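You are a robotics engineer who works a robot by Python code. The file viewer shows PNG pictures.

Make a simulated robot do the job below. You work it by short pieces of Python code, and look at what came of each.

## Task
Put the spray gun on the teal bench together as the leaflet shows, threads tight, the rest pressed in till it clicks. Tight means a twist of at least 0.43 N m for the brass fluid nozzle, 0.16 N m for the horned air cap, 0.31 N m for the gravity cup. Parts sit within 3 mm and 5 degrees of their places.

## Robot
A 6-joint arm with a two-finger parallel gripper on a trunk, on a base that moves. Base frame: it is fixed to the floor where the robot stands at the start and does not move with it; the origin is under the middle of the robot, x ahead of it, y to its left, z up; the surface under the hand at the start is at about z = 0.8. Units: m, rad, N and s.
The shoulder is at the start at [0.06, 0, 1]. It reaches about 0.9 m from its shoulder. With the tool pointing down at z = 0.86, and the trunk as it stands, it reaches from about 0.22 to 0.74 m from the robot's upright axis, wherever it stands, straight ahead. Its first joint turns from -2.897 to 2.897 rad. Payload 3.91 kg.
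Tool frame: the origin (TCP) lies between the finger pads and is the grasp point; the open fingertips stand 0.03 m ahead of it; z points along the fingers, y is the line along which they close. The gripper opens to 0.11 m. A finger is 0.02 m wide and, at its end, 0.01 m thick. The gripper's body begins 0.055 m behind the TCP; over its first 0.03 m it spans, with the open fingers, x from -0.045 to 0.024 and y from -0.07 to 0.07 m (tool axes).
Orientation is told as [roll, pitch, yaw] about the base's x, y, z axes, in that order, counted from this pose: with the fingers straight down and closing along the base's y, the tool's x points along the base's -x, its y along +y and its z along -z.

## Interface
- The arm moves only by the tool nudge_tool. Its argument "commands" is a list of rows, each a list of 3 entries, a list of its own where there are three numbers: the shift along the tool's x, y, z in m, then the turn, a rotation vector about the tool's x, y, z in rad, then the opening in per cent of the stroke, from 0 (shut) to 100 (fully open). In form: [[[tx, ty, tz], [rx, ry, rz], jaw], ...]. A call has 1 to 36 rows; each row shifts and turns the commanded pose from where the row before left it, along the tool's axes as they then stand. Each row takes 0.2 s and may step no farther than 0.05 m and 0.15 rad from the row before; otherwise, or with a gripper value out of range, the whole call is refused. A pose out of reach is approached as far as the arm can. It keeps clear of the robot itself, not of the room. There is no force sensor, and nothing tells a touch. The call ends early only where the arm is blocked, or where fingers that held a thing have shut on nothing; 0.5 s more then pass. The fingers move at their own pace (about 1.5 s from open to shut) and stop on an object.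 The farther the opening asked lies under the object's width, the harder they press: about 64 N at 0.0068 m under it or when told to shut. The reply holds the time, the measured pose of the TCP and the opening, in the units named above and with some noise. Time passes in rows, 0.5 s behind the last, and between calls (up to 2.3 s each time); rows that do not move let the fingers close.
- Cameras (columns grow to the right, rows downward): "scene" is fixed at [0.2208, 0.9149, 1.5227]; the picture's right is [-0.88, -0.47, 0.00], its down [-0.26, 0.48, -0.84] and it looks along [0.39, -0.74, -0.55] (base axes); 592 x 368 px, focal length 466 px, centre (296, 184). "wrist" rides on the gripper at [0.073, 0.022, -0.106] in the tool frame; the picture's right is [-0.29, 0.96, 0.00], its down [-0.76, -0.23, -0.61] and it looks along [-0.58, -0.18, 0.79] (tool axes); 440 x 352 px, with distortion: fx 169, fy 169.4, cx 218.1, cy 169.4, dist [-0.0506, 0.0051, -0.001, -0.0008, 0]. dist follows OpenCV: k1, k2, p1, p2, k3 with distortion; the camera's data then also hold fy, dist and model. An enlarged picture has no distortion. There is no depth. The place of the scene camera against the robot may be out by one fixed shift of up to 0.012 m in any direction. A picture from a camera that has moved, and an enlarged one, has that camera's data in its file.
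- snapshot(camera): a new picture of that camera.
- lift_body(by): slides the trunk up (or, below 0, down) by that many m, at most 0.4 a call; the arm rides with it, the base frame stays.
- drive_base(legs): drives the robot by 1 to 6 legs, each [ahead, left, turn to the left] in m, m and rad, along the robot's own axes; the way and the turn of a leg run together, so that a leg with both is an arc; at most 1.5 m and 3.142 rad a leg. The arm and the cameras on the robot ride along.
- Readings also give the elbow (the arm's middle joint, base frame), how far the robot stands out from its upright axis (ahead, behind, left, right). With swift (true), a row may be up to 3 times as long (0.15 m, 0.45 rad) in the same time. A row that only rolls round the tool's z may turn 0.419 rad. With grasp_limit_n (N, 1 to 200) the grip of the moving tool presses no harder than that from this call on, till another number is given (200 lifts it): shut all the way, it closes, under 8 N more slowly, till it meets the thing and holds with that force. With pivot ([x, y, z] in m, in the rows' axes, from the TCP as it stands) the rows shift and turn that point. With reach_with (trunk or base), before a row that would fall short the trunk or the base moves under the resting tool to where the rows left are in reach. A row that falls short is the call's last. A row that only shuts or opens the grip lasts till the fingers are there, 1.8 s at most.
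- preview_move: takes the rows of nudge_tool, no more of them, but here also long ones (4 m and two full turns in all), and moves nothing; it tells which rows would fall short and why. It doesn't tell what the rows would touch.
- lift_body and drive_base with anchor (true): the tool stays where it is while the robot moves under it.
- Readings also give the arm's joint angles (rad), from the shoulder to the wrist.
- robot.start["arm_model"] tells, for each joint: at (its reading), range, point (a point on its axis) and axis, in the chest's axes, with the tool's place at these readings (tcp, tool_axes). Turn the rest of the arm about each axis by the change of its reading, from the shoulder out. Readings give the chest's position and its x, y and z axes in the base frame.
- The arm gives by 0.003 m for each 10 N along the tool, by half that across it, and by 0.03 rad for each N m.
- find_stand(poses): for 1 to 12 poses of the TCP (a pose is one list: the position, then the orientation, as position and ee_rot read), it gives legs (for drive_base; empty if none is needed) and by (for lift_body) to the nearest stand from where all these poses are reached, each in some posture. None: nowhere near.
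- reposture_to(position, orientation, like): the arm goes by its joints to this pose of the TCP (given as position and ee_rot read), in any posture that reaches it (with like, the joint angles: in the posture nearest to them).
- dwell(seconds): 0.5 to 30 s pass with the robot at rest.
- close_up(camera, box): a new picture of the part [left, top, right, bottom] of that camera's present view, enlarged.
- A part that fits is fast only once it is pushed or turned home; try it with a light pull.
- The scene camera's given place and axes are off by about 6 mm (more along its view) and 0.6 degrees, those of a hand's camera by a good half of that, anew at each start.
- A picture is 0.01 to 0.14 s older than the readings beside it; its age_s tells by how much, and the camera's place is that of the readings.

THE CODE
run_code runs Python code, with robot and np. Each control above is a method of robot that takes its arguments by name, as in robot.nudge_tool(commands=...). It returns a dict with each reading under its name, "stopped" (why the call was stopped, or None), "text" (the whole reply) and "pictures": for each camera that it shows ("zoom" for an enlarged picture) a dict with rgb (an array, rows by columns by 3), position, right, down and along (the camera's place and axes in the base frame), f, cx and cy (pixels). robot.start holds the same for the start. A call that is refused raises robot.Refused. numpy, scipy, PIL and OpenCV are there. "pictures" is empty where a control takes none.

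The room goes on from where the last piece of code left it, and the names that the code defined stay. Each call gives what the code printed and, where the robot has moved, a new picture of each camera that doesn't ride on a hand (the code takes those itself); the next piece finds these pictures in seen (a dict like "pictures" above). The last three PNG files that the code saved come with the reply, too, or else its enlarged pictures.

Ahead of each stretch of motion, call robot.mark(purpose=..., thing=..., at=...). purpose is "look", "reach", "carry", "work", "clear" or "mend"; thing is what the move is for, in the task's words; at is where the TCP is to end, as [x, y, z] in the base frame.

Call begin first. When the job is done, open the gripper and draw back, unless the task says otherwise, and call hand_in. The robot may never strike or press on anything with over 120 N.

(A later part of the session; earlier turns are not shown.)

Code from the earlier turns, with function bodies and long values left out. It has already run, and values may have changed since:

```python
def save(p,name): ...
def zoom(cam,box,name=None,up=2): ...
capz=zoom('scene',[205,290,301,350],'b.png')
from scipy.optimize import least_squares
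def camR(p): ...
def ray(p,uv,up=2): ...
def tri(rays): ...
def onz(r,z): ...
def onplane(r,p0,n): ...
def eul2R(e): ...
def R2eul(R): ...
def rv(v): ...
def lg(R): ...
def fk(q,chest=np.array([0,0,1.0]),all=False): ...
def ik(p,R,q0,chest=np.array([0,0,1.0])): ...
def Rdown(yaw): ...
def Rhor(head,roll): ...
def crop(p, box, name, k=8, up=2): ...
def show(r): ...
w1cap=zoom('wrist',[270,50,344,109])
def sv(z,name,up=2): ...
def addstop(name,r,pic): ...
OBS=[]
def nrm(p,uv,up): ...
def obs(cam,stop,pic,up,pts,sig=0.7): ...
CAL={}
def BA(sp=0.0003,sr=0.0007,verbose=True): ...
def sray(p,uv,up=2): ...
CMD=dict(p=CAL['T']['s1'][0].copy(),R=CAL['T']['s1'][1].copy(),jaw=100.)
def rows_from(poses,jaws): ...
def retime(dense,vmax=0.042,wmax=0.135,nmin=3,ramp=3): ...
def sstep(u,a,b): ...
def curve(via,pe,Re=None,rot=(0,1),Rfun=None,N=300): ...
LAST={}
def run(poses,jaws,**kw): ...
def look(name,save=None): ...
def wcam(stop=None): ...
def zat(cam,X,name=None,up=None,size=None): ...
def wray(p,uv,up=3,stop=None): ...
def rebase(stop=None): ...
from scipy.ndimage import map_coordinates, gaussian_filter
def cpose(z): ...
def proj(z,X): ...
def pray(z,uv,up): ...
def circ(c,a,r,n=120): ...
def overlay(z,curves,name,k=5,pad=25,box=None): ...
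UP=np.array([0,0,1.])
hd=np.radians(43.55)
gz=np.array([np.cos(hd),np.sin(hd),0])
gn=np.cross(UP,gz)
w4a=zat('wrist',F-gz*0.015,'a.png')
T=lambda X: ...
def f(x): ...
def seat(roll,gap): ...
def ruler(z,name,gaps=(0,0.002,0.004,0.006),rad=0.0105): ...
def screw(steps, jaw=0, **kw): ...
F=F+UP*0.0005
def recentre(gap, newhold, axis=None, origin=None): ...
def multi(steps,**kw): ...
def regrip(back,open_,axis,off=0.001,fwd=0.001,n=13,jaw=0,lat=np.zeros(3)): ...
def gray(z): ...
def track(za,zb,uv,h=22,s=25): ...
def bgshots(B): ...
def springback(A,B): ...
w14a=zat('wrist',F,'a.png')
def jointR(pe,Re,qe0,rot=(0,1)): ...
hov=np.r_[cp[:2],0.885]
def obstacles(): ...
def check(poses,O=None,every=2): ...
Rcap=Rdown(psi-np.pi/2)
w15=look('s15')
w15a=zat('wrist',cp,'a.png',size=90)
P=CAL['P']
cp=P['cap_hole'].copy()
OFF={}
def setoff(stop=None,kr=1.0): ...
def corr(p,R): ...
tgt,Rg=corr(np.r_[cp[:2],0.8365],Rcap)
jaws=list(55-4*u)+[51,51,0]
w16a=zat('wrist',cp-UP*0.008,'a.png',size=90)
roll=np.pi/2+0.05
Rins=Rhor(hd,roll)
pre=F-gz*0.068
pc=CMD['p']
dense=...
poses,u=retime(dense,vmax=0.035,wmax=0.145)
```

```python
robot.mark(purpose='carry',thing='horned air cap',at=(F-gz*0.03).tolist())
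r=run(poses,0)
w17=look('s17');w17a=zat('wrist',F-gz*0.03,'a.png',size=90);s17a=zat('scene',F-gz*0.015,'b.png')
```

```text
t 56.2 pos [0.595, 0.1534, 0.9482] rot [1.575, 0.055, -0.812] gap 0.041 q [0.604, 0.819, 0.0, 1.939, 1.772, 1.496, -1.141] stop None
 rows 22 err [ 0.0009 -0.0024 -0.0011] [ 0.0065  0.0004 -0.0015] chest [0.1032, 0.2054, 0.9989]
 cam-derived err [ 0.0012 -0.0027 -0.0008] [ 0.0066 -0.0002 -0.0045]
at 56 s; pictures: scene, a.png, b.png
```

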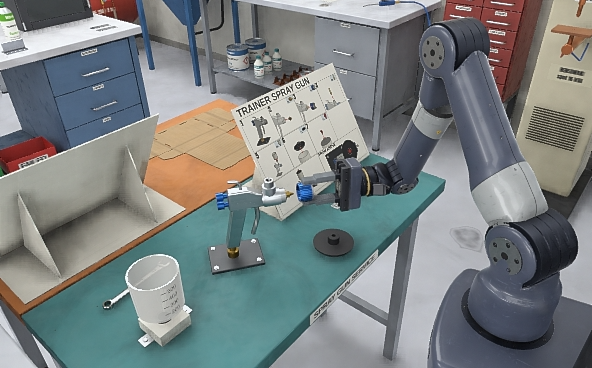

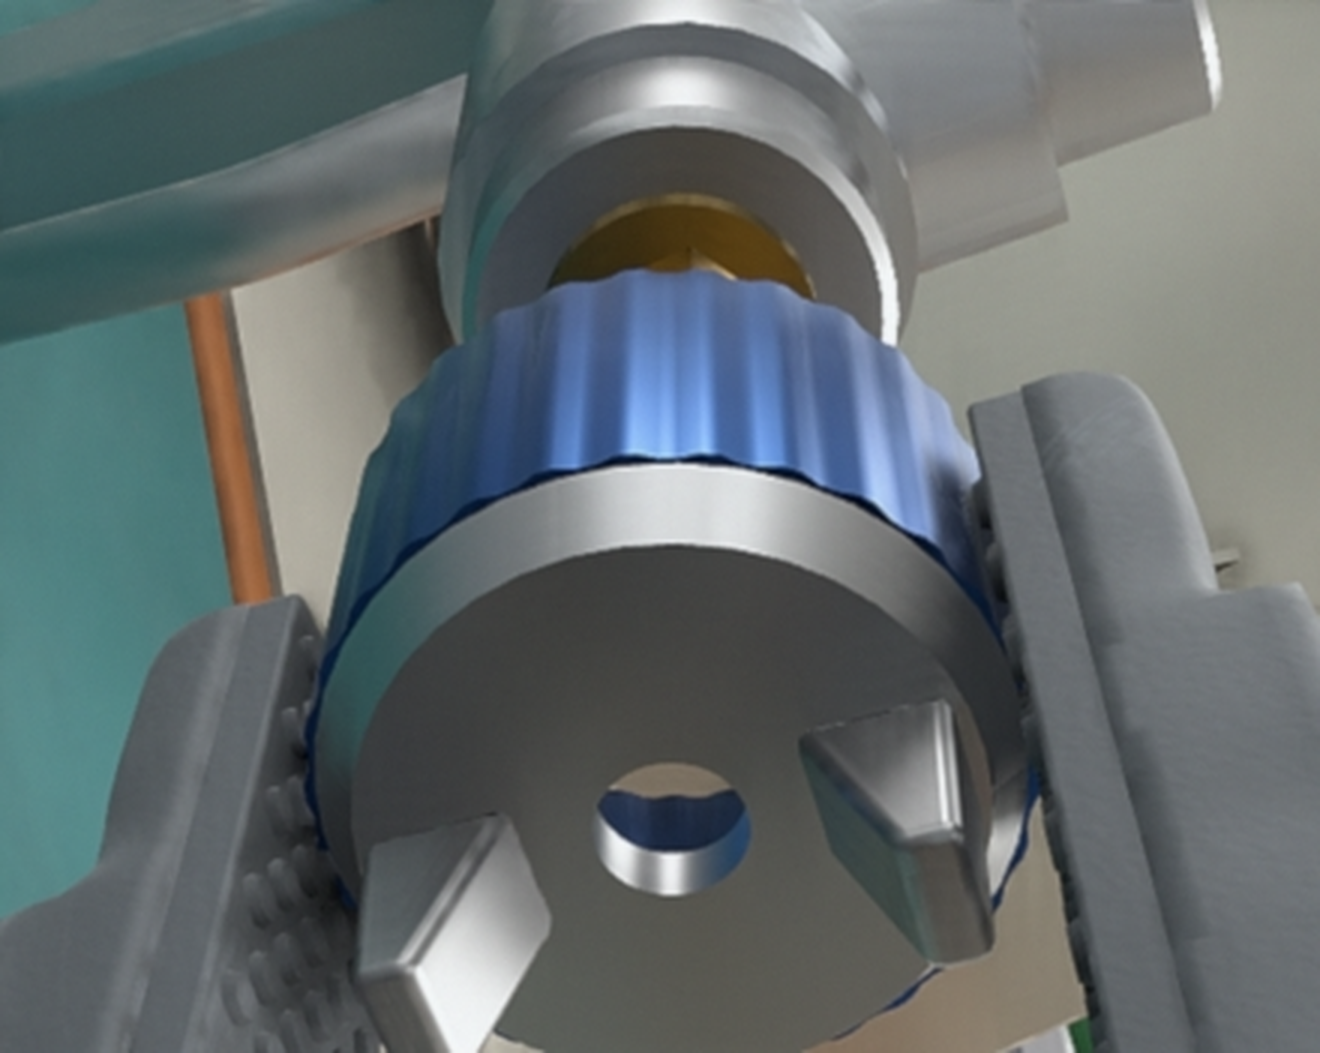

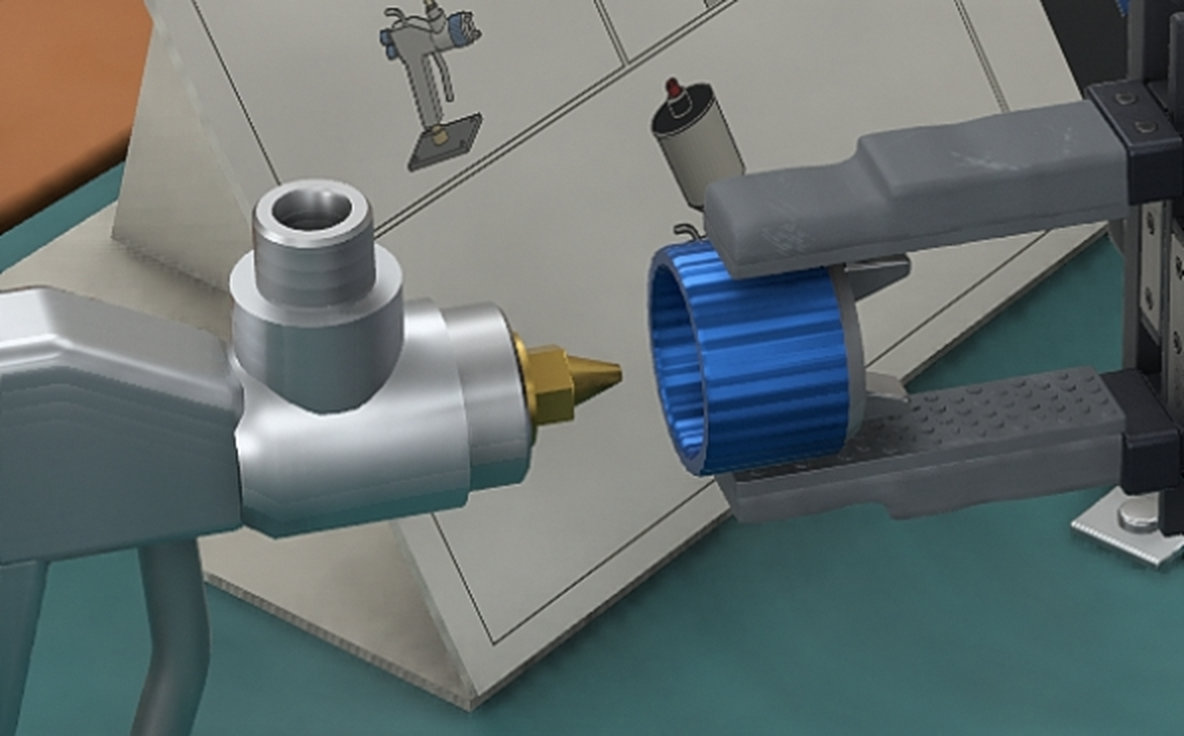

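```python
def fitcirc(z,c,a,rad,search=(5,2.5,1.5),keep=None,n=160,fixr=False,thr=2.0):
    img=gaussian_filter(np.asarray(z['rgb']).astype(float),(0.7,0.7,0));H,W=img.shape[:2]
    c=np.array(c,float);o,Rc=cpose(z)
    for s in search:
        uv=proj(z,circ(c,a,rad,n));t=np.roll(uv,-1,0)-np.roll(uv,1,0);t/=np.linalg.norm(t,axis=1)[:,None];nn=np.c_[t[:,1],-t[:,0]]
        ds=np.arange(-s-0.25,s+0.26,0.125);S=uv[:,None]+nn[:,None]*ds[None,:,None]-0.5
        V=np.stack([map_coordinates(img[...,k],[S[...,1],S[...,0]],order=3,mode='nearest') for k in range(3)],-1)
        G=np.linalg.norm(V[:,4:]-V[:,:-4],axis=2)*2;j=G.argmax(1);g=G.max(1)
        ok=(j>0)&(j<G.shape[1]-1)&(g>thr)&(uv[:,0]>s+2)&(uv[:,0]<W-s-2)&(uv[:,1]>s+2)&(uv[:,1]<H-s-2)
        if keep is not None: ok&=keep(uv)
        E=uv+nn*ds[2:-2][j][:,None]
        def f(x): return np.r_[((proj(z,circ(c+Rc[:,:2]@x[:2],a,rad+x[2],n))-E)*nn).sum(1)[ok],x[2]*(1e6 if fixr else 1)]
        so=least_squares(f,np.zeros(3),x_scale=1e-3,loss='cauchy',f_scale=0.4);c=c+Rc[:,:2]@so.x[:2];rad+=so.x[2]
    print('  fit n',ok.sum(),'med',round(np.median(np.abs(so.fun)),2),'r',round(rad,5),'uv',proj(z,c)[0])
    return c,rad,proj(z,c)[0]
c14,r14,uv14=fitcirc(w14a,onplane(pray(w14a,(627,495),3),F,gz),gz,0.0152,keep=lambda uv:uv[:,0]<270)
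c4,r4,uv4=fitcirc(w4a,P['front'],gz,0.0152,keep=lambda uv:uv[:,1]<150)
c17,r17,uv17=fitcirc(w17a,onplane(pray(w17a,(679,315),3),F,gz),gz,0.0152,keep=lambda uv:uv[:,1]<105)
p17,R17=CAL['T']['s17']
k17,kr,kuv=fitcirc(w17a,onplane(pray(w17a,(672,829),3),p17+R17[:,2]*0.0087,R17[:,2]),R17[:,2],0.018)
b17,br,buv=fitcirc(s17a,onplane(pray(s17a,(679,360),2),F-gn*0.002,gn),R17[:,2],0.021,search=(3,2,1.5))
overlay(w17a,[circ(c17,gz,r17),circ(k17,R17[:,2],kr)],'a.png');overlay(s17a,[circ(b17,gz,br,60),circ(b17-R17[:,2]*0.0255,gz,br,60),circ(b17-R17[:,2]*0.029,gz,0.018,60),circ(F-gz*0.02,gz,0.0015,12)],'b.png')
OBS[:]=[o for o in OBS if not(o[2]=='front' and o[1]=='s4')]
obs('w','s4',w4a,1,{'front':uv4},0.5);obs('w','s14',w14a,1,{'front':uv14},0.5);obs('w','s17',w17a,1,{'front':uv17,'capF17':kuv},0.5)
obs('w','s14',w14a,3,{'tipOn':(630,728)});obs('s',None,s17a,2,{'tipOn':(620.5,372.5)})
obs('s',None,s17a,1,{'capF17':proj(s17a,b17-R17[:,2]*0.029)[0]})
obs('s','s17',s17a,2,{('F',1,1):(731,279),('F',1,-1):(735,473)},1.5)
obs('w','s17',w17a,3,{('F',1,-1):(298,594),('F',1,1):(968,406)},1.5)
BA(0.0008,0.0012,verbose=False);P=CAL['P'];p17,R17=CAL['T']['s17']
print(P['front'],F,P['tipOn']-P['front']+gz*0.02,'cap front in tool',R17.T@(P['capF17']-p17),'face in tool',R17.T@(P['front']-p17),R17.T@gz);setoff()
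```

```text
fit n 69 med 0.18 r 0.01601 uv [208.4679 166.6922]
  fit n 75 med 0.11 r 0.01532 uv [216.6953 143.8833]
  fit n 77 med 0.11 r 0.0152 uv [226.4095 109.7569]
  fit n 109 med 0.13 r 0.01815 uv [223.8591 277.2554]
  fit n 140 med 0.13 r 0.02054 uv [338.7077 181.3471]
a.png box [91, 16, 356, 351] k 3
b.png box [283, 89, 455, 262] k 6
[0.6436 0.203  0.9501] [0.6433 0.2026 0.9493] [-0.0007 -0.0004 -0.0004] cap front in tool [-0.0005 -0.0002  0.0081] face in tool [0.0029 0.0016 0.0692] [ 0.0035 -0.0047  1.    ]
true-cmd [ 0.0011 -0.0024 -0.0013] [ 0.0066  0.0001 -0.0037]
at 56 s; pictures: a.png, b.png
```

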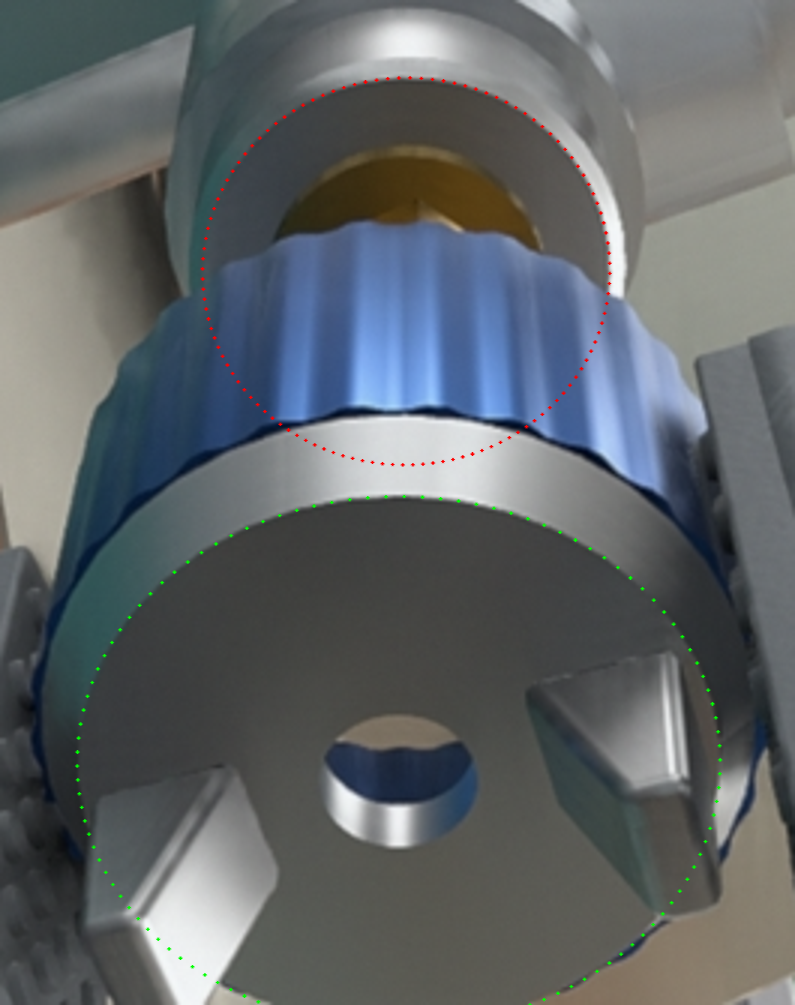

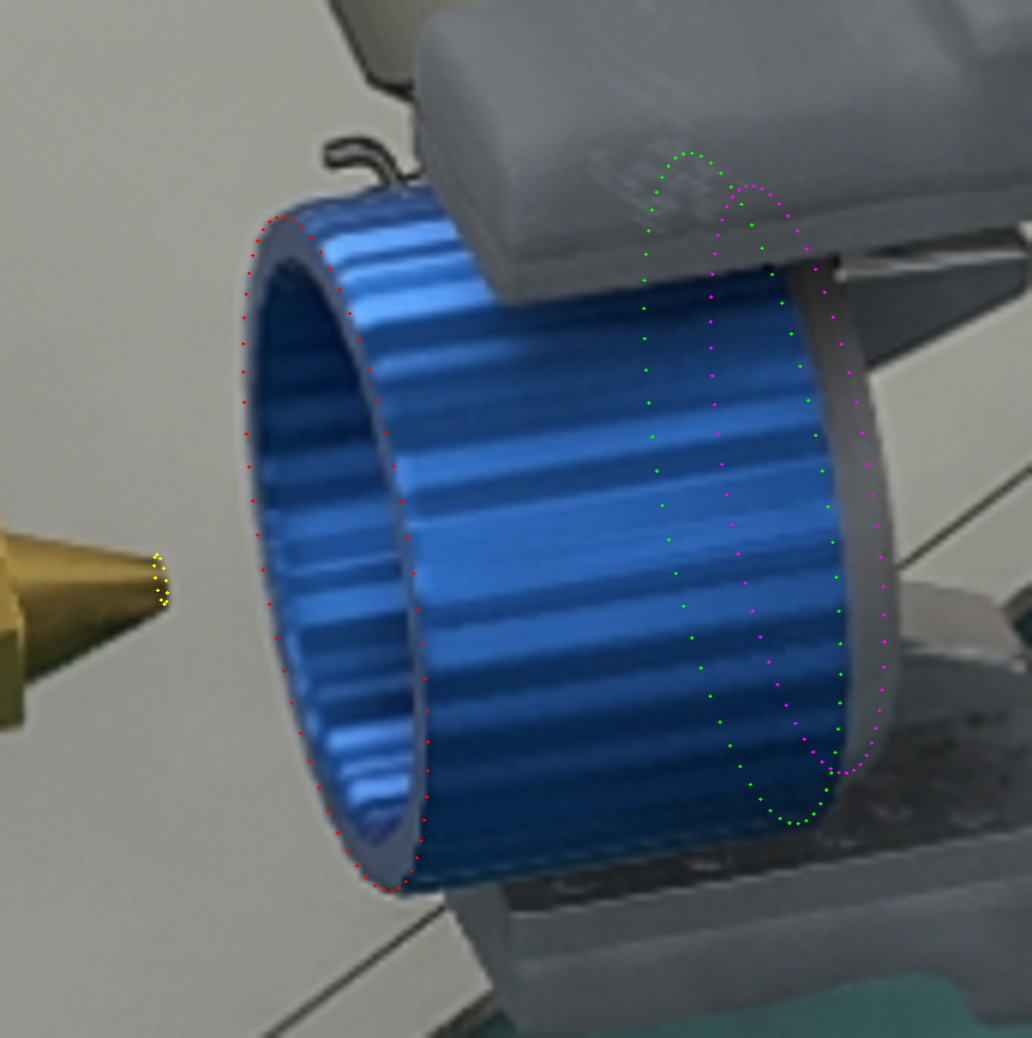

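```python
print(w14a['f'],w4a['f'],w17a['f'])
c14,r14,uv14=fitcirc(w14a,onplane(pray(w14a,(627,505),3),P['front'],gz),gz,0.0152,search=(2.5,1.5,1.5),keep=lambda uv:(uv[:,0]<270)&(uv[:,1]<215))
overlay(w14a,[circ(c14,gz,r14),circ(c14-gz*0.002,gz,0.0103),circ(c14-gz*0.02,gz,0.0016,20)],'a.png')
OBS[:]=[o for o in OBS if not(o[2]=='front' and o[1]=='s14') and not(o[2]=='capF17' and o[0]=='s')]
obs('w','s14',w14a,1,{'front':uv14},0.5);obs('s',None,s17a,1,{'capF17':proj(s17a,b17-R17[:,2]*0.030)[0]-proj(s17a,b17)[0]+buv})
BA(0.0008,0.0012,verbose=False);P=CAL['P'];p17,R17=CAL['T']['s17']
print(P['front'],P['tipOn']-P['front']+gz*0.02,'cap front in tool',R17.T@(P['capF17']-p17),'face in tool',R17.T@(P['front']-p17),R17.T@gz);setoff()
p16,R16=CAL['T']['s16'];print(R16.T@(onz(pray(w16a,(658,596),3),P['cap_hole'][2])-p16),R16.T@(P['cap_hole']-p16))
for z_ in (w15a,): fitcirc(z_,P['cap_hole'],UP,0.018)
fitcirc(w17a,P['capF17'],gz,0.018);fitcirc(w17a,P['front'],gz,0.0152,keep=lambda uv:uv[:,1]<105);fitcirc(w4a,P['front'],gz,0.0152,keep=lambda uv:uv[:,1]<150);fitcirc(w14a,P['front'],gz,0.0152,search=(2,1.5),keep=lambda uv:(uv[:,0]<270)&(uv[:,1]<215));
print(CAL['Mp'],CAL['fg'])
```

```text
997.0 995.7 816.7
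  fit n 70 med 0.12 r 0.01533 uv [208.8561 171.2821]
a.png box [86, 55, 331, 277] k 4
[0.6433 0.2029 0.9499] [-0.0002 -0.0002  0.    ] cap front in tool [ 0.0001 -0.      0.0073] face in tool [0.0031 0.0016 0.069 ] [ 0.0034 -0.0044  1.    ]
true-cmd [ 0.0011 -0.0024 -0.0014] [ 0.0064  0.0003 -0.0036]
[-0.0002 -0.0001  0.008 ] [-0.001  -0.0015  0.008 ]
  fit n 144 med 0.12 r 0.01815 uv [222.3878 174.3715]
  fit n 113 med 0.14 r 0.01801 uv [223.7677 277.1606]
  fit n 77 med 0.11 r 0.01531 uv [226.4198 109.792 ]
  fit n 75 med 0.12 r 0.01537 uv [216.6859 143.8836]
  fit n 70 med 0.12 r 0.01532 uv [208.8533 171.277 ]
[ 0.0751  0.0226 -0.1062] [-0.0003  0.0008 -0.0005]
at 56 s; pictures: a.png
```

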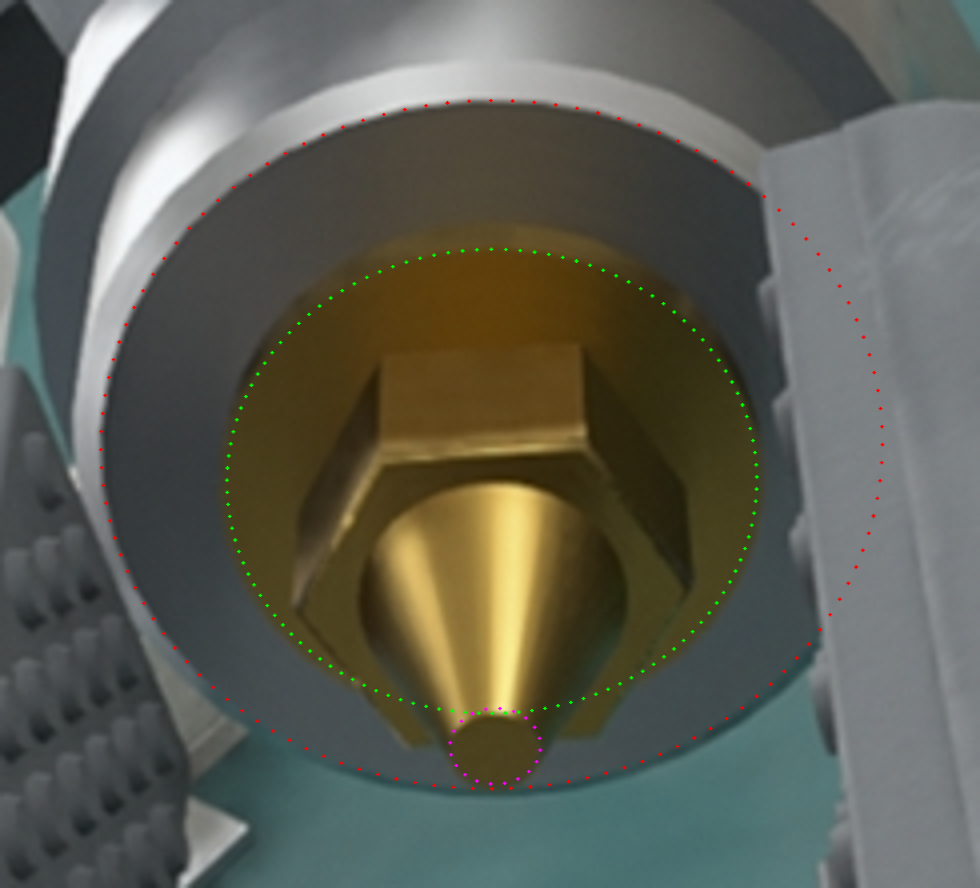

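```python
F=P['front'].copy();SEAT=F+gz*0.012;hold=np.array([0.,0.,0.0373])
def seat(roll,gap):
    R=Rhor(hd,roll);return corr(SEAT-gz*gap-R@hold,R)
poses=[seat(roll,g) for g in (0.036,0.027,0.019,0.014,0.010,0.007,0.0045,0.0028)]
robot.mark(purpose='carry',thing='horned air cap',at=poses[-1][0].tolist())
r=run(poses,0)
def ruler2(z,name):
    cs=[circ(SEAT-gz*g,gz,0.0206,40) for g in (0,0.002,0.004,0.006)];c=proj(z,F)[0]
    overlay(z,cs,name,box=[int(c[0]-65),int(c[1]-70),int(c[0]+90),int(c[1]+75)])
look('s18');w18a=zat('wrist',F-gz*0.01,'a.png',size=90);s18a=zat('scene',F-gz*0.01);ruler2(s18a,'b.png')
print('gap by pose',(SEAT-np.array(r['position']))@gz-hold[2])
```

```text
t 58.3 pos [0.6209, 0.183, 0.9513] rot [1.569, 0.05, -0.81] gap 0.0408 q [0.494, 0.812, 0.0, 1.916, 1.864, 1.442, -1.127] stop None
 rows 8 err [-0.001 -0.003 -0.   ] [ 0.0052  0.0016 -0.0028] chest [0.1035, 0.2051, 0.9987]
 cam-derived err [-0.0003 -0.0033 -0.0008] [ 0.0051  0.0009 -0.0022]
b.png box [202, 119, 357, 264] k 7
gap by pose 0.0046772489302019105
at 58 s; pictures: scene, a.png, b.png
```

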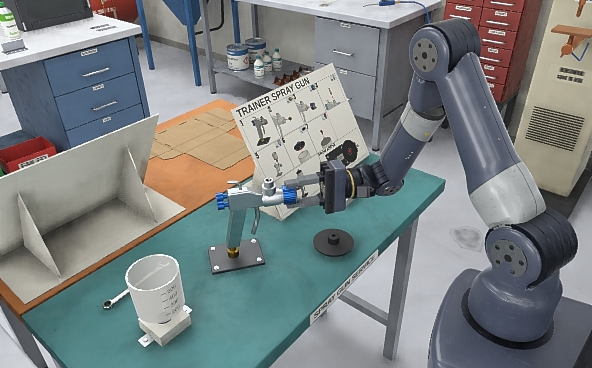

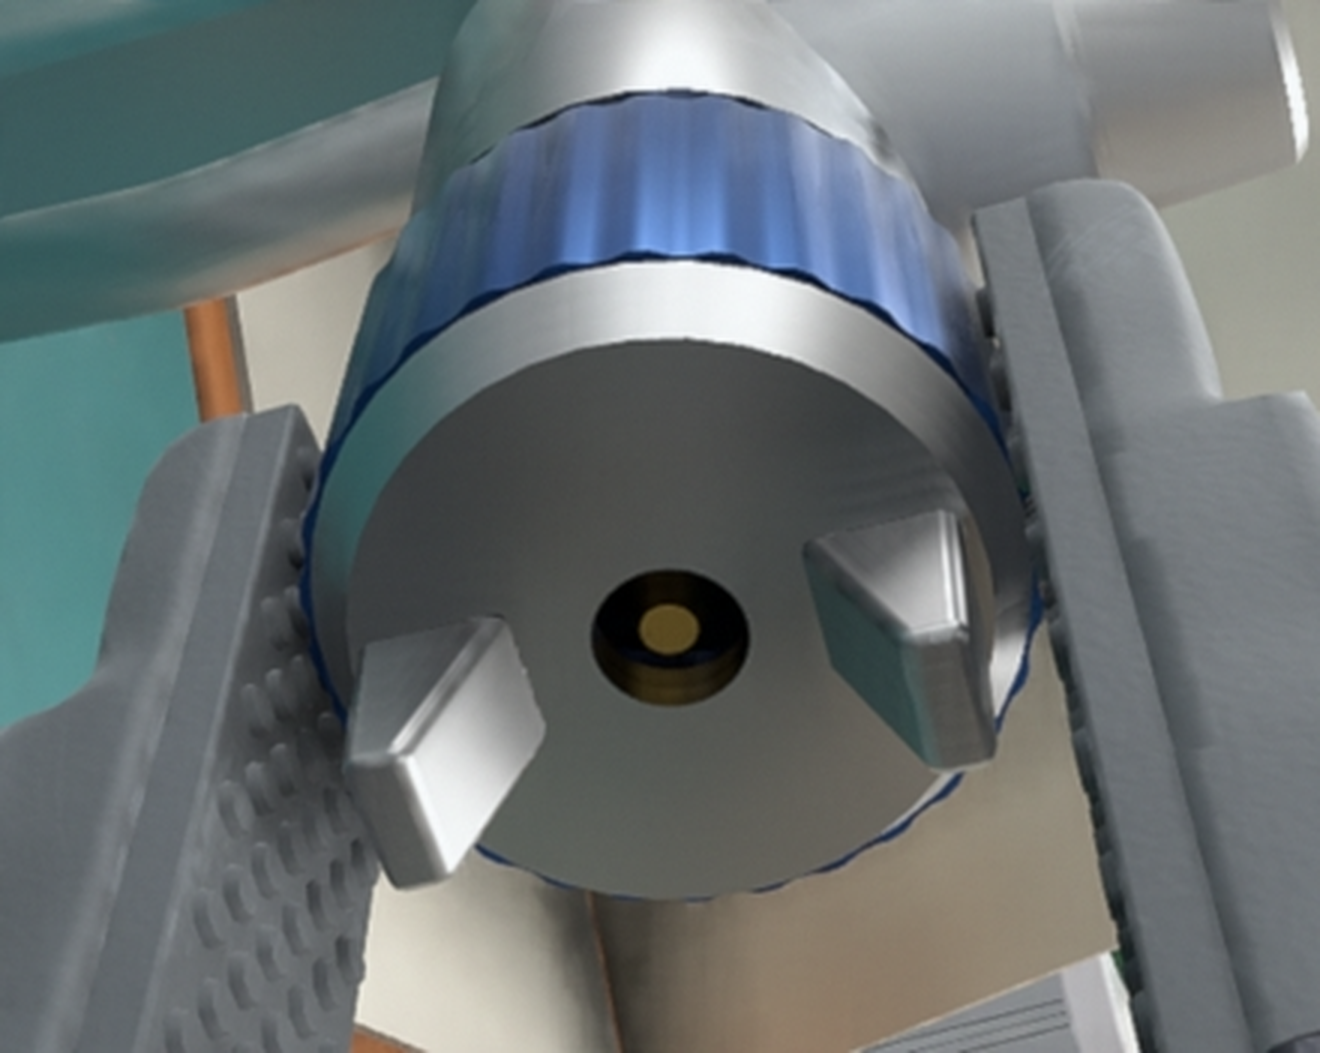

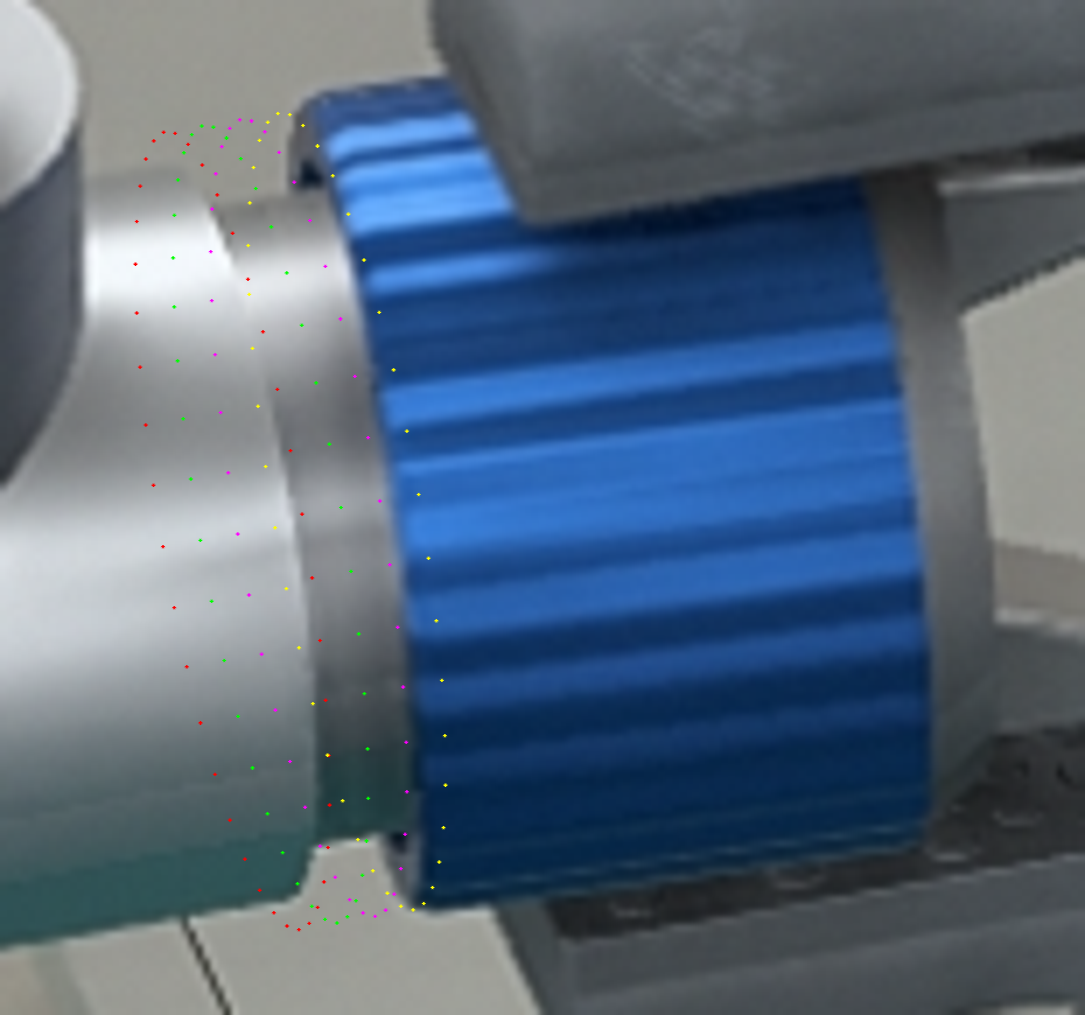

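```python
def edges(z,pts3,s,keep=None,thr=2.0):
    if 'sm' not in z: z['sm']=gaussian_filter(np.asarray(z['rgb']).astype(float),(0.7,0.7,0))
    img=z['sm'];H,W=img.shape[:2]
    uv=proj(z,pts3);t=np.roll(uv,-1,0)-np.roll(uv,1,0);t/=np.linalg.norm(t,axis=1)[:,None];nn=np.c_[t[:,1],-t[:,0]]
    ds=np.arange(-s-0.25,s+0.26,0.125);S=uv[:,None]+nn[:,None]*ds[None,:,None]-0.5
    V=np.stack([map_coordinates(img[...,k],[S[...,1],S[...,0]],order=3,mode='nearest') for k in range(3)],-1)
    G=np.linalg.norm(V[:,4:]-V[:,:-4],axis=2)*2;j=G.argmax(1);g=G.max(1)
    ok=(j>0)&(j<G.shape[1]-1)&(g>thr)&(uv[:,0]>s+2)&(uv[:,0]<W-s-2)&(uv[:,1]>s+2)&(uv[:,1]<H-s-2)
    if keep is not None: ok&=keep
    return uv+nn*ds[2:-2][j][:,None],nn,ok
def fitbody(items,c,a,search=(4,2.5,1.5,1.5),n=160,wa=0):
    # items: (picture, offset along axis, radius, mode) mode: 'all' | 'near' | callable(uv)
    c=np.array(c,float);a=np.array(a,float)/np.linalg.norm(a)
    for s in search:
        D=[]
        for z,h,rad,mode in items:
            X=circ(c+a*h,a,rad,n);o=cpose(z)[0]
            keep=None if mode=='all' else (((X-c-a*h)*(o-X)).sum(1)>0 if mode=='near' else mode(proj(z,X)))
            D.append(edges(z,X,s,keep))
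        e1=np.cross(a,[0.3,-0.5,0.8]);e1/=np.linalg.norm(e1);e2=np.cross(a,e1)
        def un(x): aa=a+x[3]*e1+x[4]*e2;return c+x[:3],aa/np.linalg.norm(aa)
        def f(x):
            cc,aa=un(x);return np.concatenate([((proj(z,circ(cc+aa*h,aa,rad,n))-E)*nn).sum(1)[ok] for (z,h,rad,m),(E,nn,ok) in zip(items,D)]+[x[3:]*wa])
        so=least_squares(f,np.zeros(5),x_scale=1e-3,loss='cauchy',f_scale=0.6);c,a=un(so.x)
    print('  body n',[int(d[2].sum()) for d in D],'med',round(np.median(np.abs(so.fun)),2));return c,a
capW=lambda z:[(z,0,0.018,'all'),(z,0,0.0043,'all'),(z,0.004,0.0204,'near'),(z,0.030,0.0208,'near')]
capS=lambda z:[(z,0,0.018,'near'),(z,0.004,0.0207,'near'),(z,0.030,0.0206,'near')]
ca,aa=fitbody(capW(w17a)+capS(s17a),P['capF17'],R17[:,2],search=(2,1.5));print('before',R17.T@(ca-p17),R17.T@aa)
obs('s','s18',s18a,1,{('F',1,1):(202+527/7,119+226/7),('F',1,-1):(202+545/7,119+902/7)},1.5)
obs('w','s18',w18a,3,{'tipOn':(668,630),('F',1,-1):(294,403),('F',1,1):(972,212)},1.0)
BA(0.0008,0.0012,verbose=False);P=CAL['P'];p18,R18=CAL['T']['s18']
c0=onplane(pray(w18a,(670,637),3),SEAT-gz*0.037,gz)
cb,ab=fitbody(capW(w18a)+capS(s18a),c0,gz-gn*0.09,search=(5,3,2,1.5,1.5));print('now tool',R18.T@(cb-p18),R18.T@ab)
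G=np.stack([gn,UP,gz],1);print('gun frame (left,up,in): front',G.T@(cb-SEAT),'back',G.T@(cb+ab*0.03-SEAT),'axis',G.T@ab,'tcp',G.T@(p18-SEAT),G.T@R18[:,2])
cs=[circ(cb+ab*h,ab,rad,60) for z,h,rad,m in capW(0)];overlay(w18a,cs,'a.png');overlay(s18a,cs,'b.png')
```

```text
body n [110, 144, 64, 58, 68, 65, 60] med 0.48
before [0.0002 0.     0.0072] [-0.0079 -0.0033  1.    ]
  body n [127, 160, 64, 58, 56, 59, 64] med 0.49
now tool [0.001  0.0001 0.0063] [-0.0667 -0.0137  0.9977]
gun frame (left,up,in): front [ 0.0018  0.0011 -0.0361] back [-0.0002  0.0005 -0.0061] axis [-0.0647 -0.0184  0.9977] tcp [ 0.0008  0.0009 -0.0423] [ 0.0013 -0.0014  1.    ]
a.png box [78, 5, 368, 324] k 3
b.png box [216, 99, 369, 273] k 6
at 58 s; pictures: a.png, b.png
```

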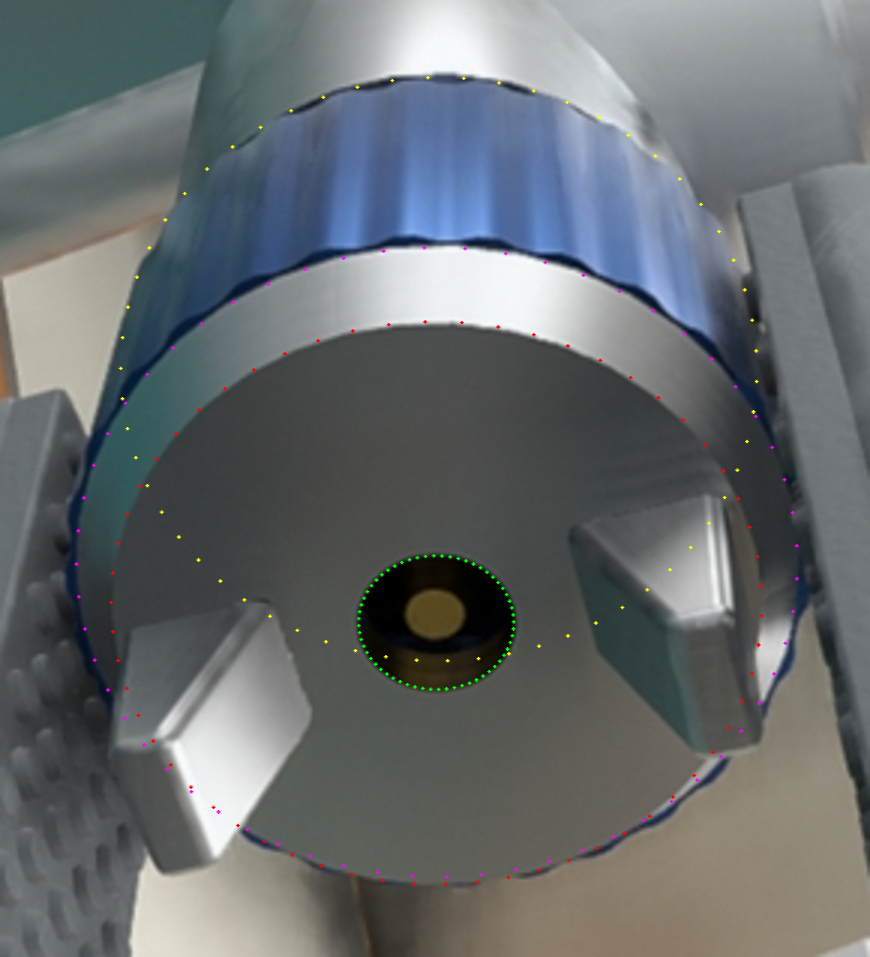

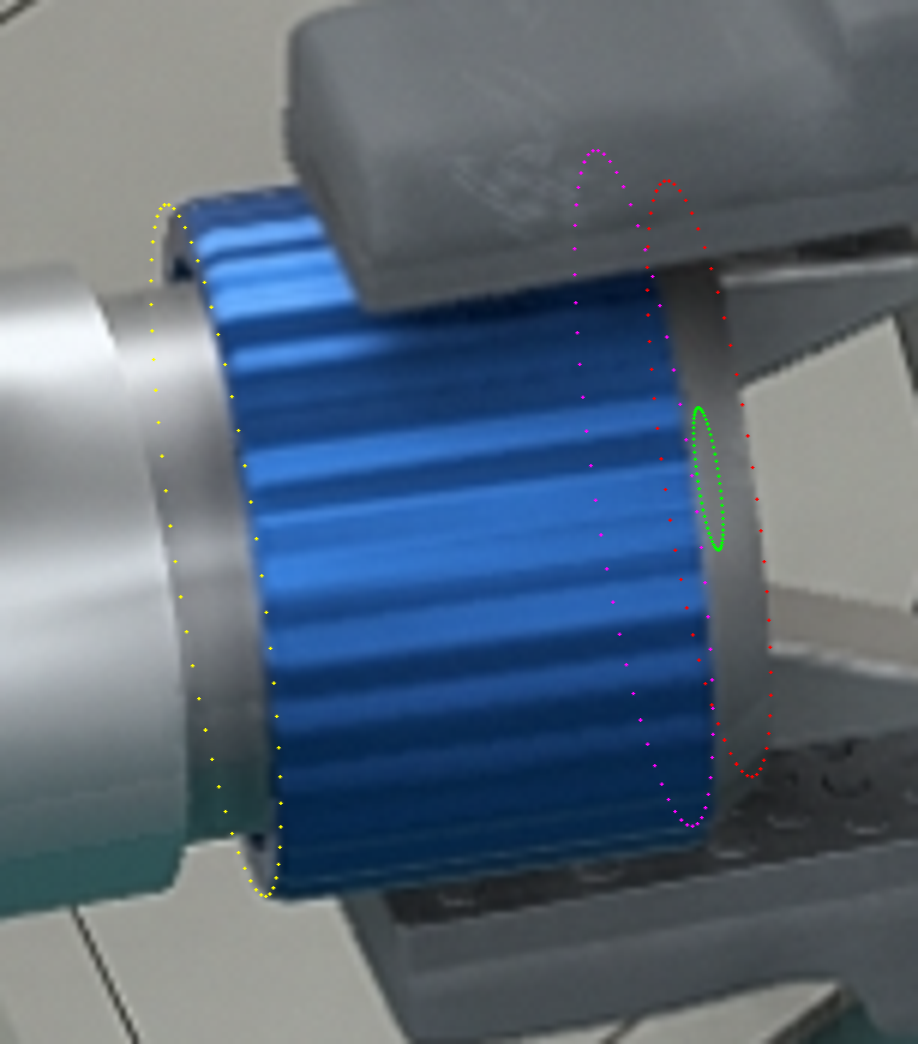

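```python
robot.mark(purpose='mend',thing='horned air cap',at=(CMD['p']-gz*0.0015-gn*0.0018-UP*0.0008).tolist())
r=multi([(-gz*0.0012-gn*0.0006-UP*0.0004,0,0),(-gz*0.0003-gn*0.0012-UP*0.0004,0,0)])
def capstate(nm,c0,a0,search=(5,3,2,1.5,1.5)):
    look(nm);wz=zat('wrist',F-gz*0.01,'a.png',size=90);sz=zat('scene',F-gz*0.01);ruler2(sz,'b.png');return wz,sz
w19a,s19a=capstate('s19',cb,ab)
```

```text
t 58.7 pos [0.6211, 0.1829, 0.9512] rot [1.57, 0.05, -0.804] gap 0.0409 q [0.496, 0.817, 0.0, 1.911, 1.859, 1.447, -1.126] stop None
 err base [-0.0009 -0.0007  0.0007] tool [ 0.0001  0.0007 -0.0012] [-0.0033  0.0033  0.0048]
 cam-derived err [-0.0014 -0.0003 -0.0008] [0.0074 0.0008 0.0049]
b.png box [202, 119, 357, 264] k 7
at 59 s; pictures: scene, a.png, b.png
```

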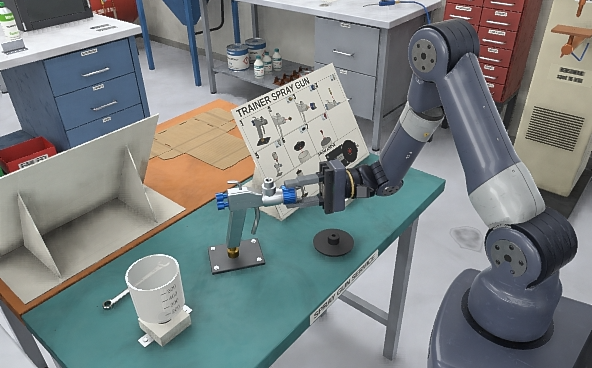

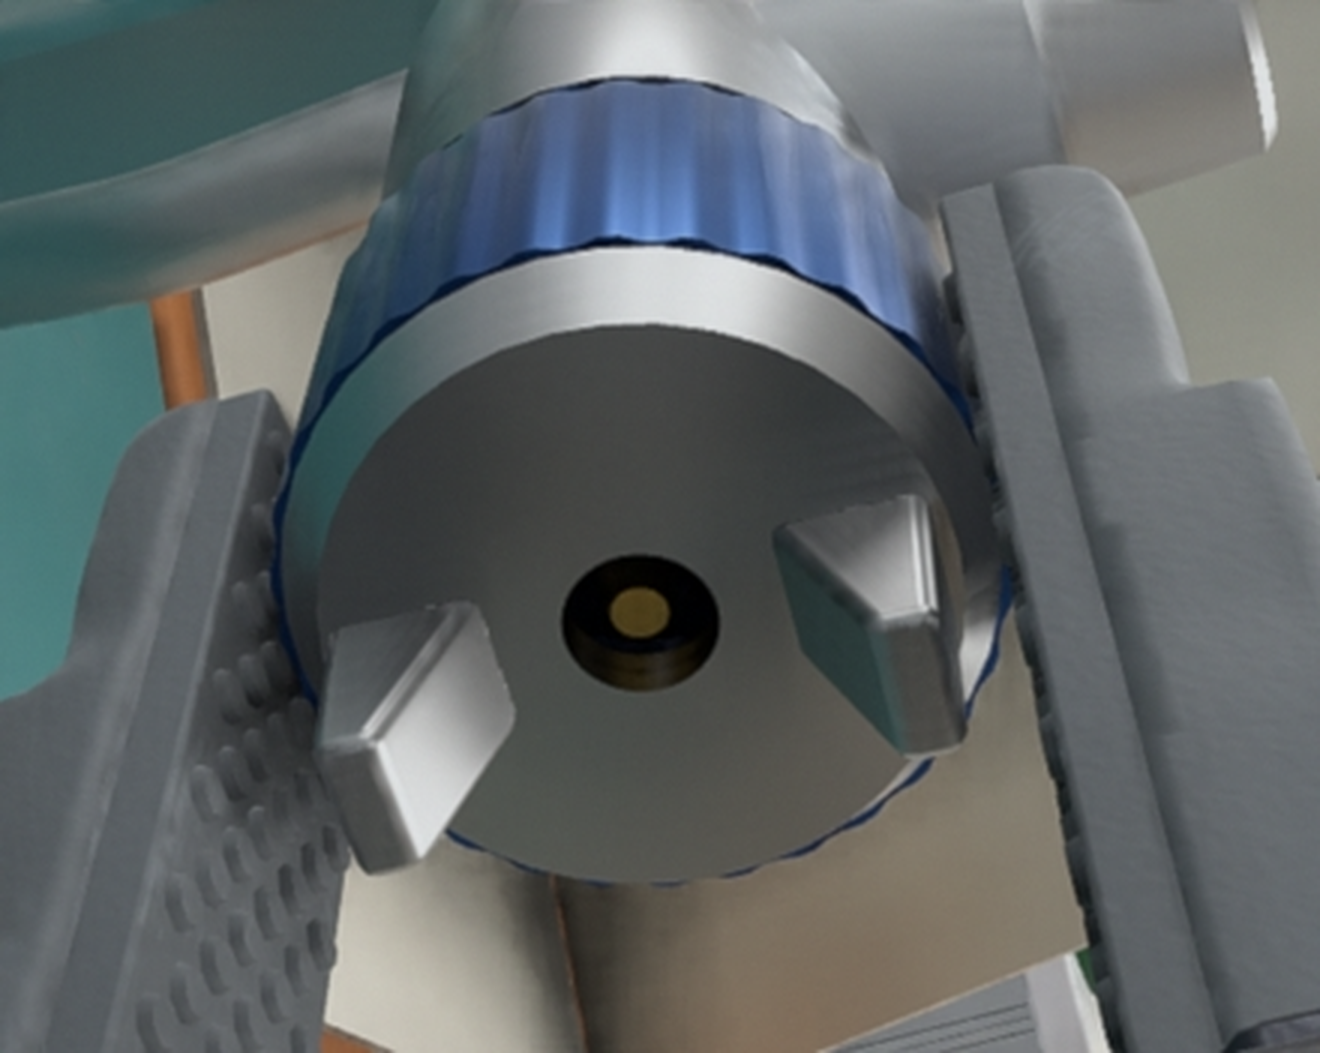

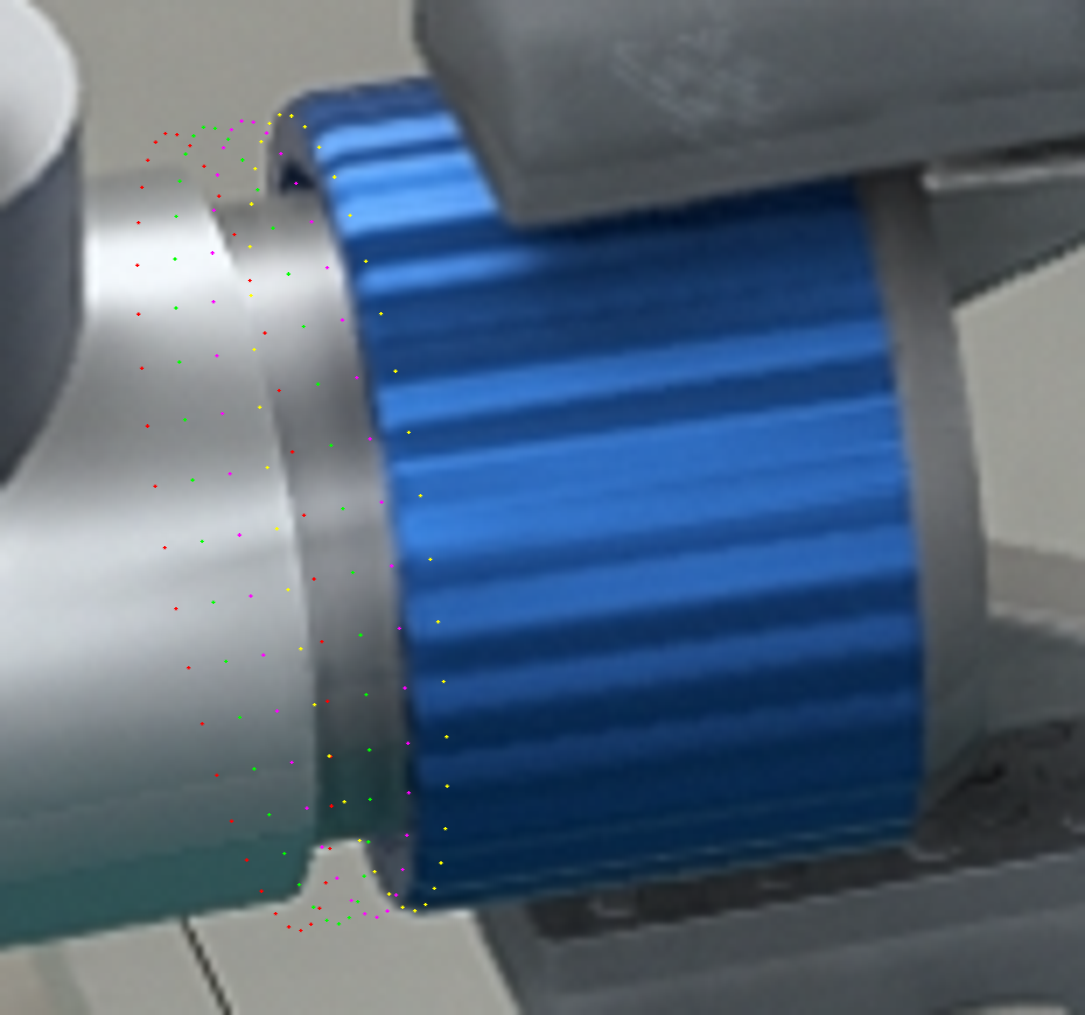

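```python
pic=robot.snapshot(camera='wrist')['pictures']['wrist'];print(pic['position'],w19a['position'],pic['age_s'],w19a['age_s'],s19a['age_s'],w18a['age_s'],s18a['age_s'])
w19b=zat('wrist',F-gz*0.01,size=90);s19b=zat('scene',F-gz*0.01)
print(track(w19a,w19b,(213,205)),track(s19a,s19b,(250,140)))
obs('s','s19',s19a,1,{('F',1,1):(202+514/7,119+228/7),('F',1,-1):(202+523/7,119+903/7)},1.5)
obs('w','s19',w19a,3,{'tipOn':(639,612),('F',1,-1):(266,388),('F',1,1):(939,198)},1.0)
BA(0.0008,0.0012,verbose=False);P=CAL['P'];p19,R19=CAL['T']['s19']
def report(cb,ab,p,R):
    print('tool',R.T@(cb-p),R.T@ab);print('gun frame (left,up,in): front',G.T@(cb-SEAT),'back',G.T@(cb+ab*0.03-SEAT),'axis',G.T@ab,'tcp',G.T@(p-SEAT),G.T@R[:,2])
cb,ab=fitbody(capW(w19b)+capS(s19b),cb,ab,search=(5,3,2,1.5,1.5));report(cb,ab,p19,R19)
cs=[circ(cb+ab*h,ab,rad,60) for z,h,rad,m in capW(0)];overlay(w19b,cs,'a.png');overlay(s19b,cs,'b.png')
print(P['front']-F)
```

```text
[0.4948 0.1614 0.9753] [0.4948 0.1614 0.9753] 0.029 0.029 0.07 0.047 0.088
(array([-0.0012, -0.0155]), np.float32(0.99928933)) (array([-0.0105,  0.014 ]), np.float32(0.9997668))
  body n [127, 160, 63, 57, 50, 60, 69] med 0.47
tool [0.0009 0.0001 0.0064] [-0.0661 -0.0132  0.9977]
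gun frame (left,up,in): front [ 0.0015  0.0009 -0.0357] back [-0.0002  0.0004 -0.0057] axis [-0.0576 -0.0163  0.9982] tcp [ 0.0005  0.0007 -0.042 ] [0.0078 0.0002 1.    ]
a.png box [68, 1, 358, 319] k 3
b.png box [214, 99, 368, 273] k 6
[0.     0.0001 0.0002]
at 59 s; pictures: a.png, b.png
```

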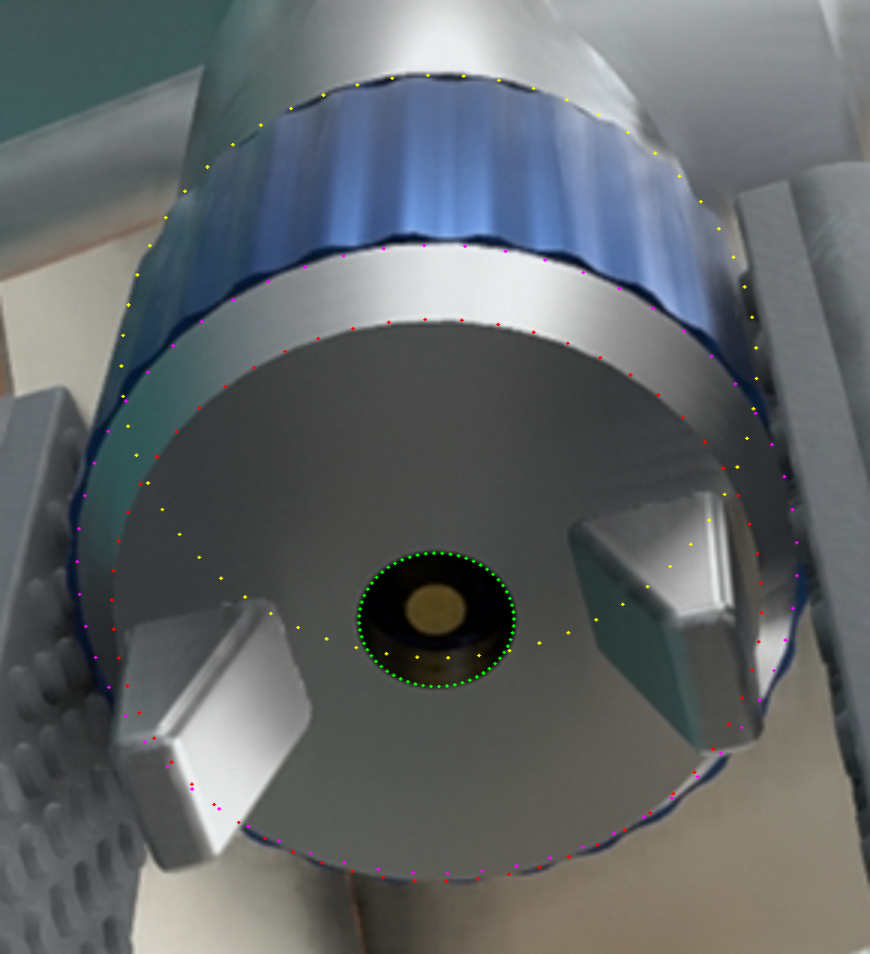

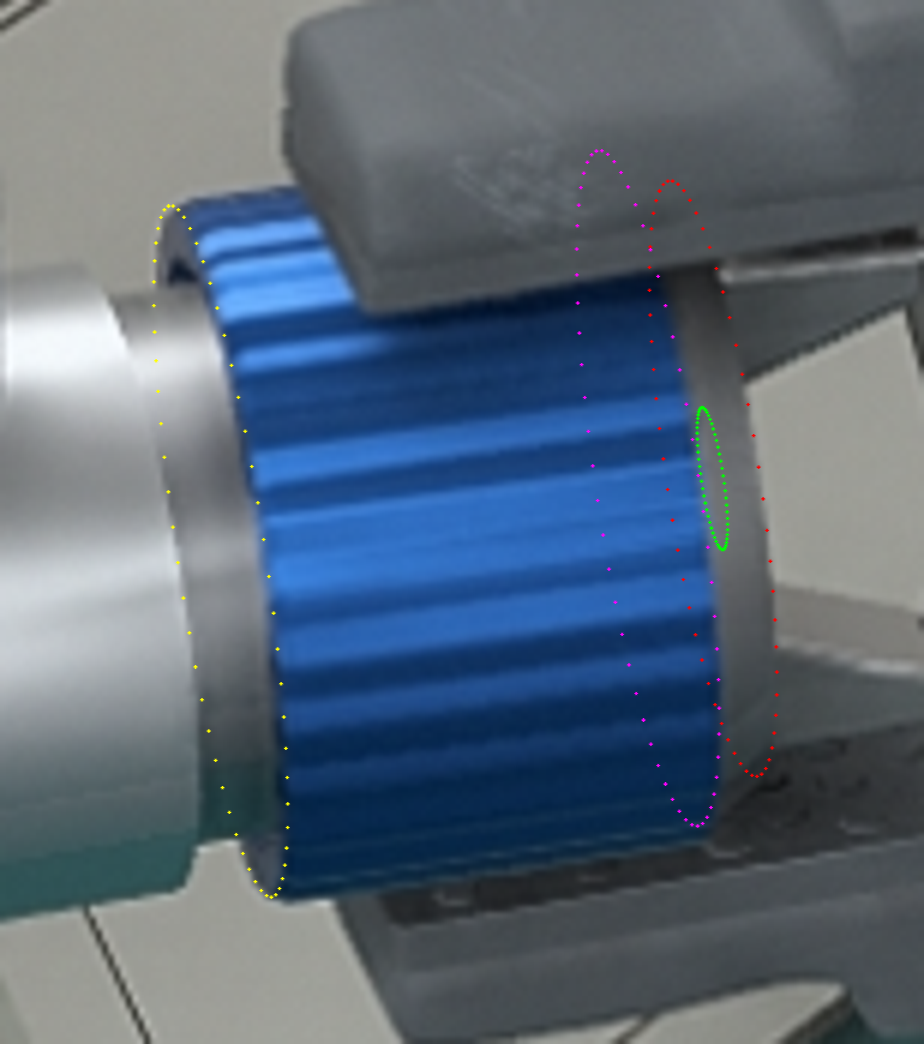

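```python
F=P['front'].copy();SEAT=F+gz*0.012
OFF['p']=G@np.array([-0.0021,-0.0008,-0.0009]);OFF['w']=np.array([0.006,0.0005,-0.003])
a_t=np.array([-0.062,-0.011,1]);a_t/=np.linalg.norm(a_t);hold=np.array([-0.0011,-0.0003,0.0363])
def align(a_t): # rotation (tool) taking a_t to z
    v=np.cross(a_t,[0,0,1.]);return rv(v/np.linalg.norm(v)*np.arcsin(np.linalg.norm(v))) if np.linalg.norm(v)>1e-9 else np.eye(3)
def seat(roll,gap,k=1.0):
    R=Rhor(hd,roll)@rv(lg(align(a_t))*k);return corr(SEAT-gz*gap-R@hold,R)
poses=[seat(roll,0.006,0.5),seat(roll,0.006),seat(roll,0.005),seat(roll,0.004),seat(roll,0.003),seat(roll,0.0025),seat(roll,0.0025)]
robot.mark(purpose='mend',thing='horned air cap',at=poses[-1][0].tolist())
r=run(poses,0)
w20a,s20a=capstate('s20',cb,ab)
```

```text
t 60.2 pos [0.6232, 0.1816, 0.9498] rot [1.577, 0.049, -0.757] gap 0.0409 q [0.501, 0.833, 0.0, 1.876, 1.812, 1.468, -1.103] stop None
 rows 7 err [-0.0007 -0.0043 -0.0009] [-0.0001  0.0054 -0.0109] chest [0.1031, 0.2049, 0.9989]
 cam-derived err [-0.0013 -0.0035 -0.    ] [ 0.0008  0.0059 -0.0113]
b.png box [202, 119, 357, 264] k 7
at 60 s; pictures: scene, a.png, b.png
```

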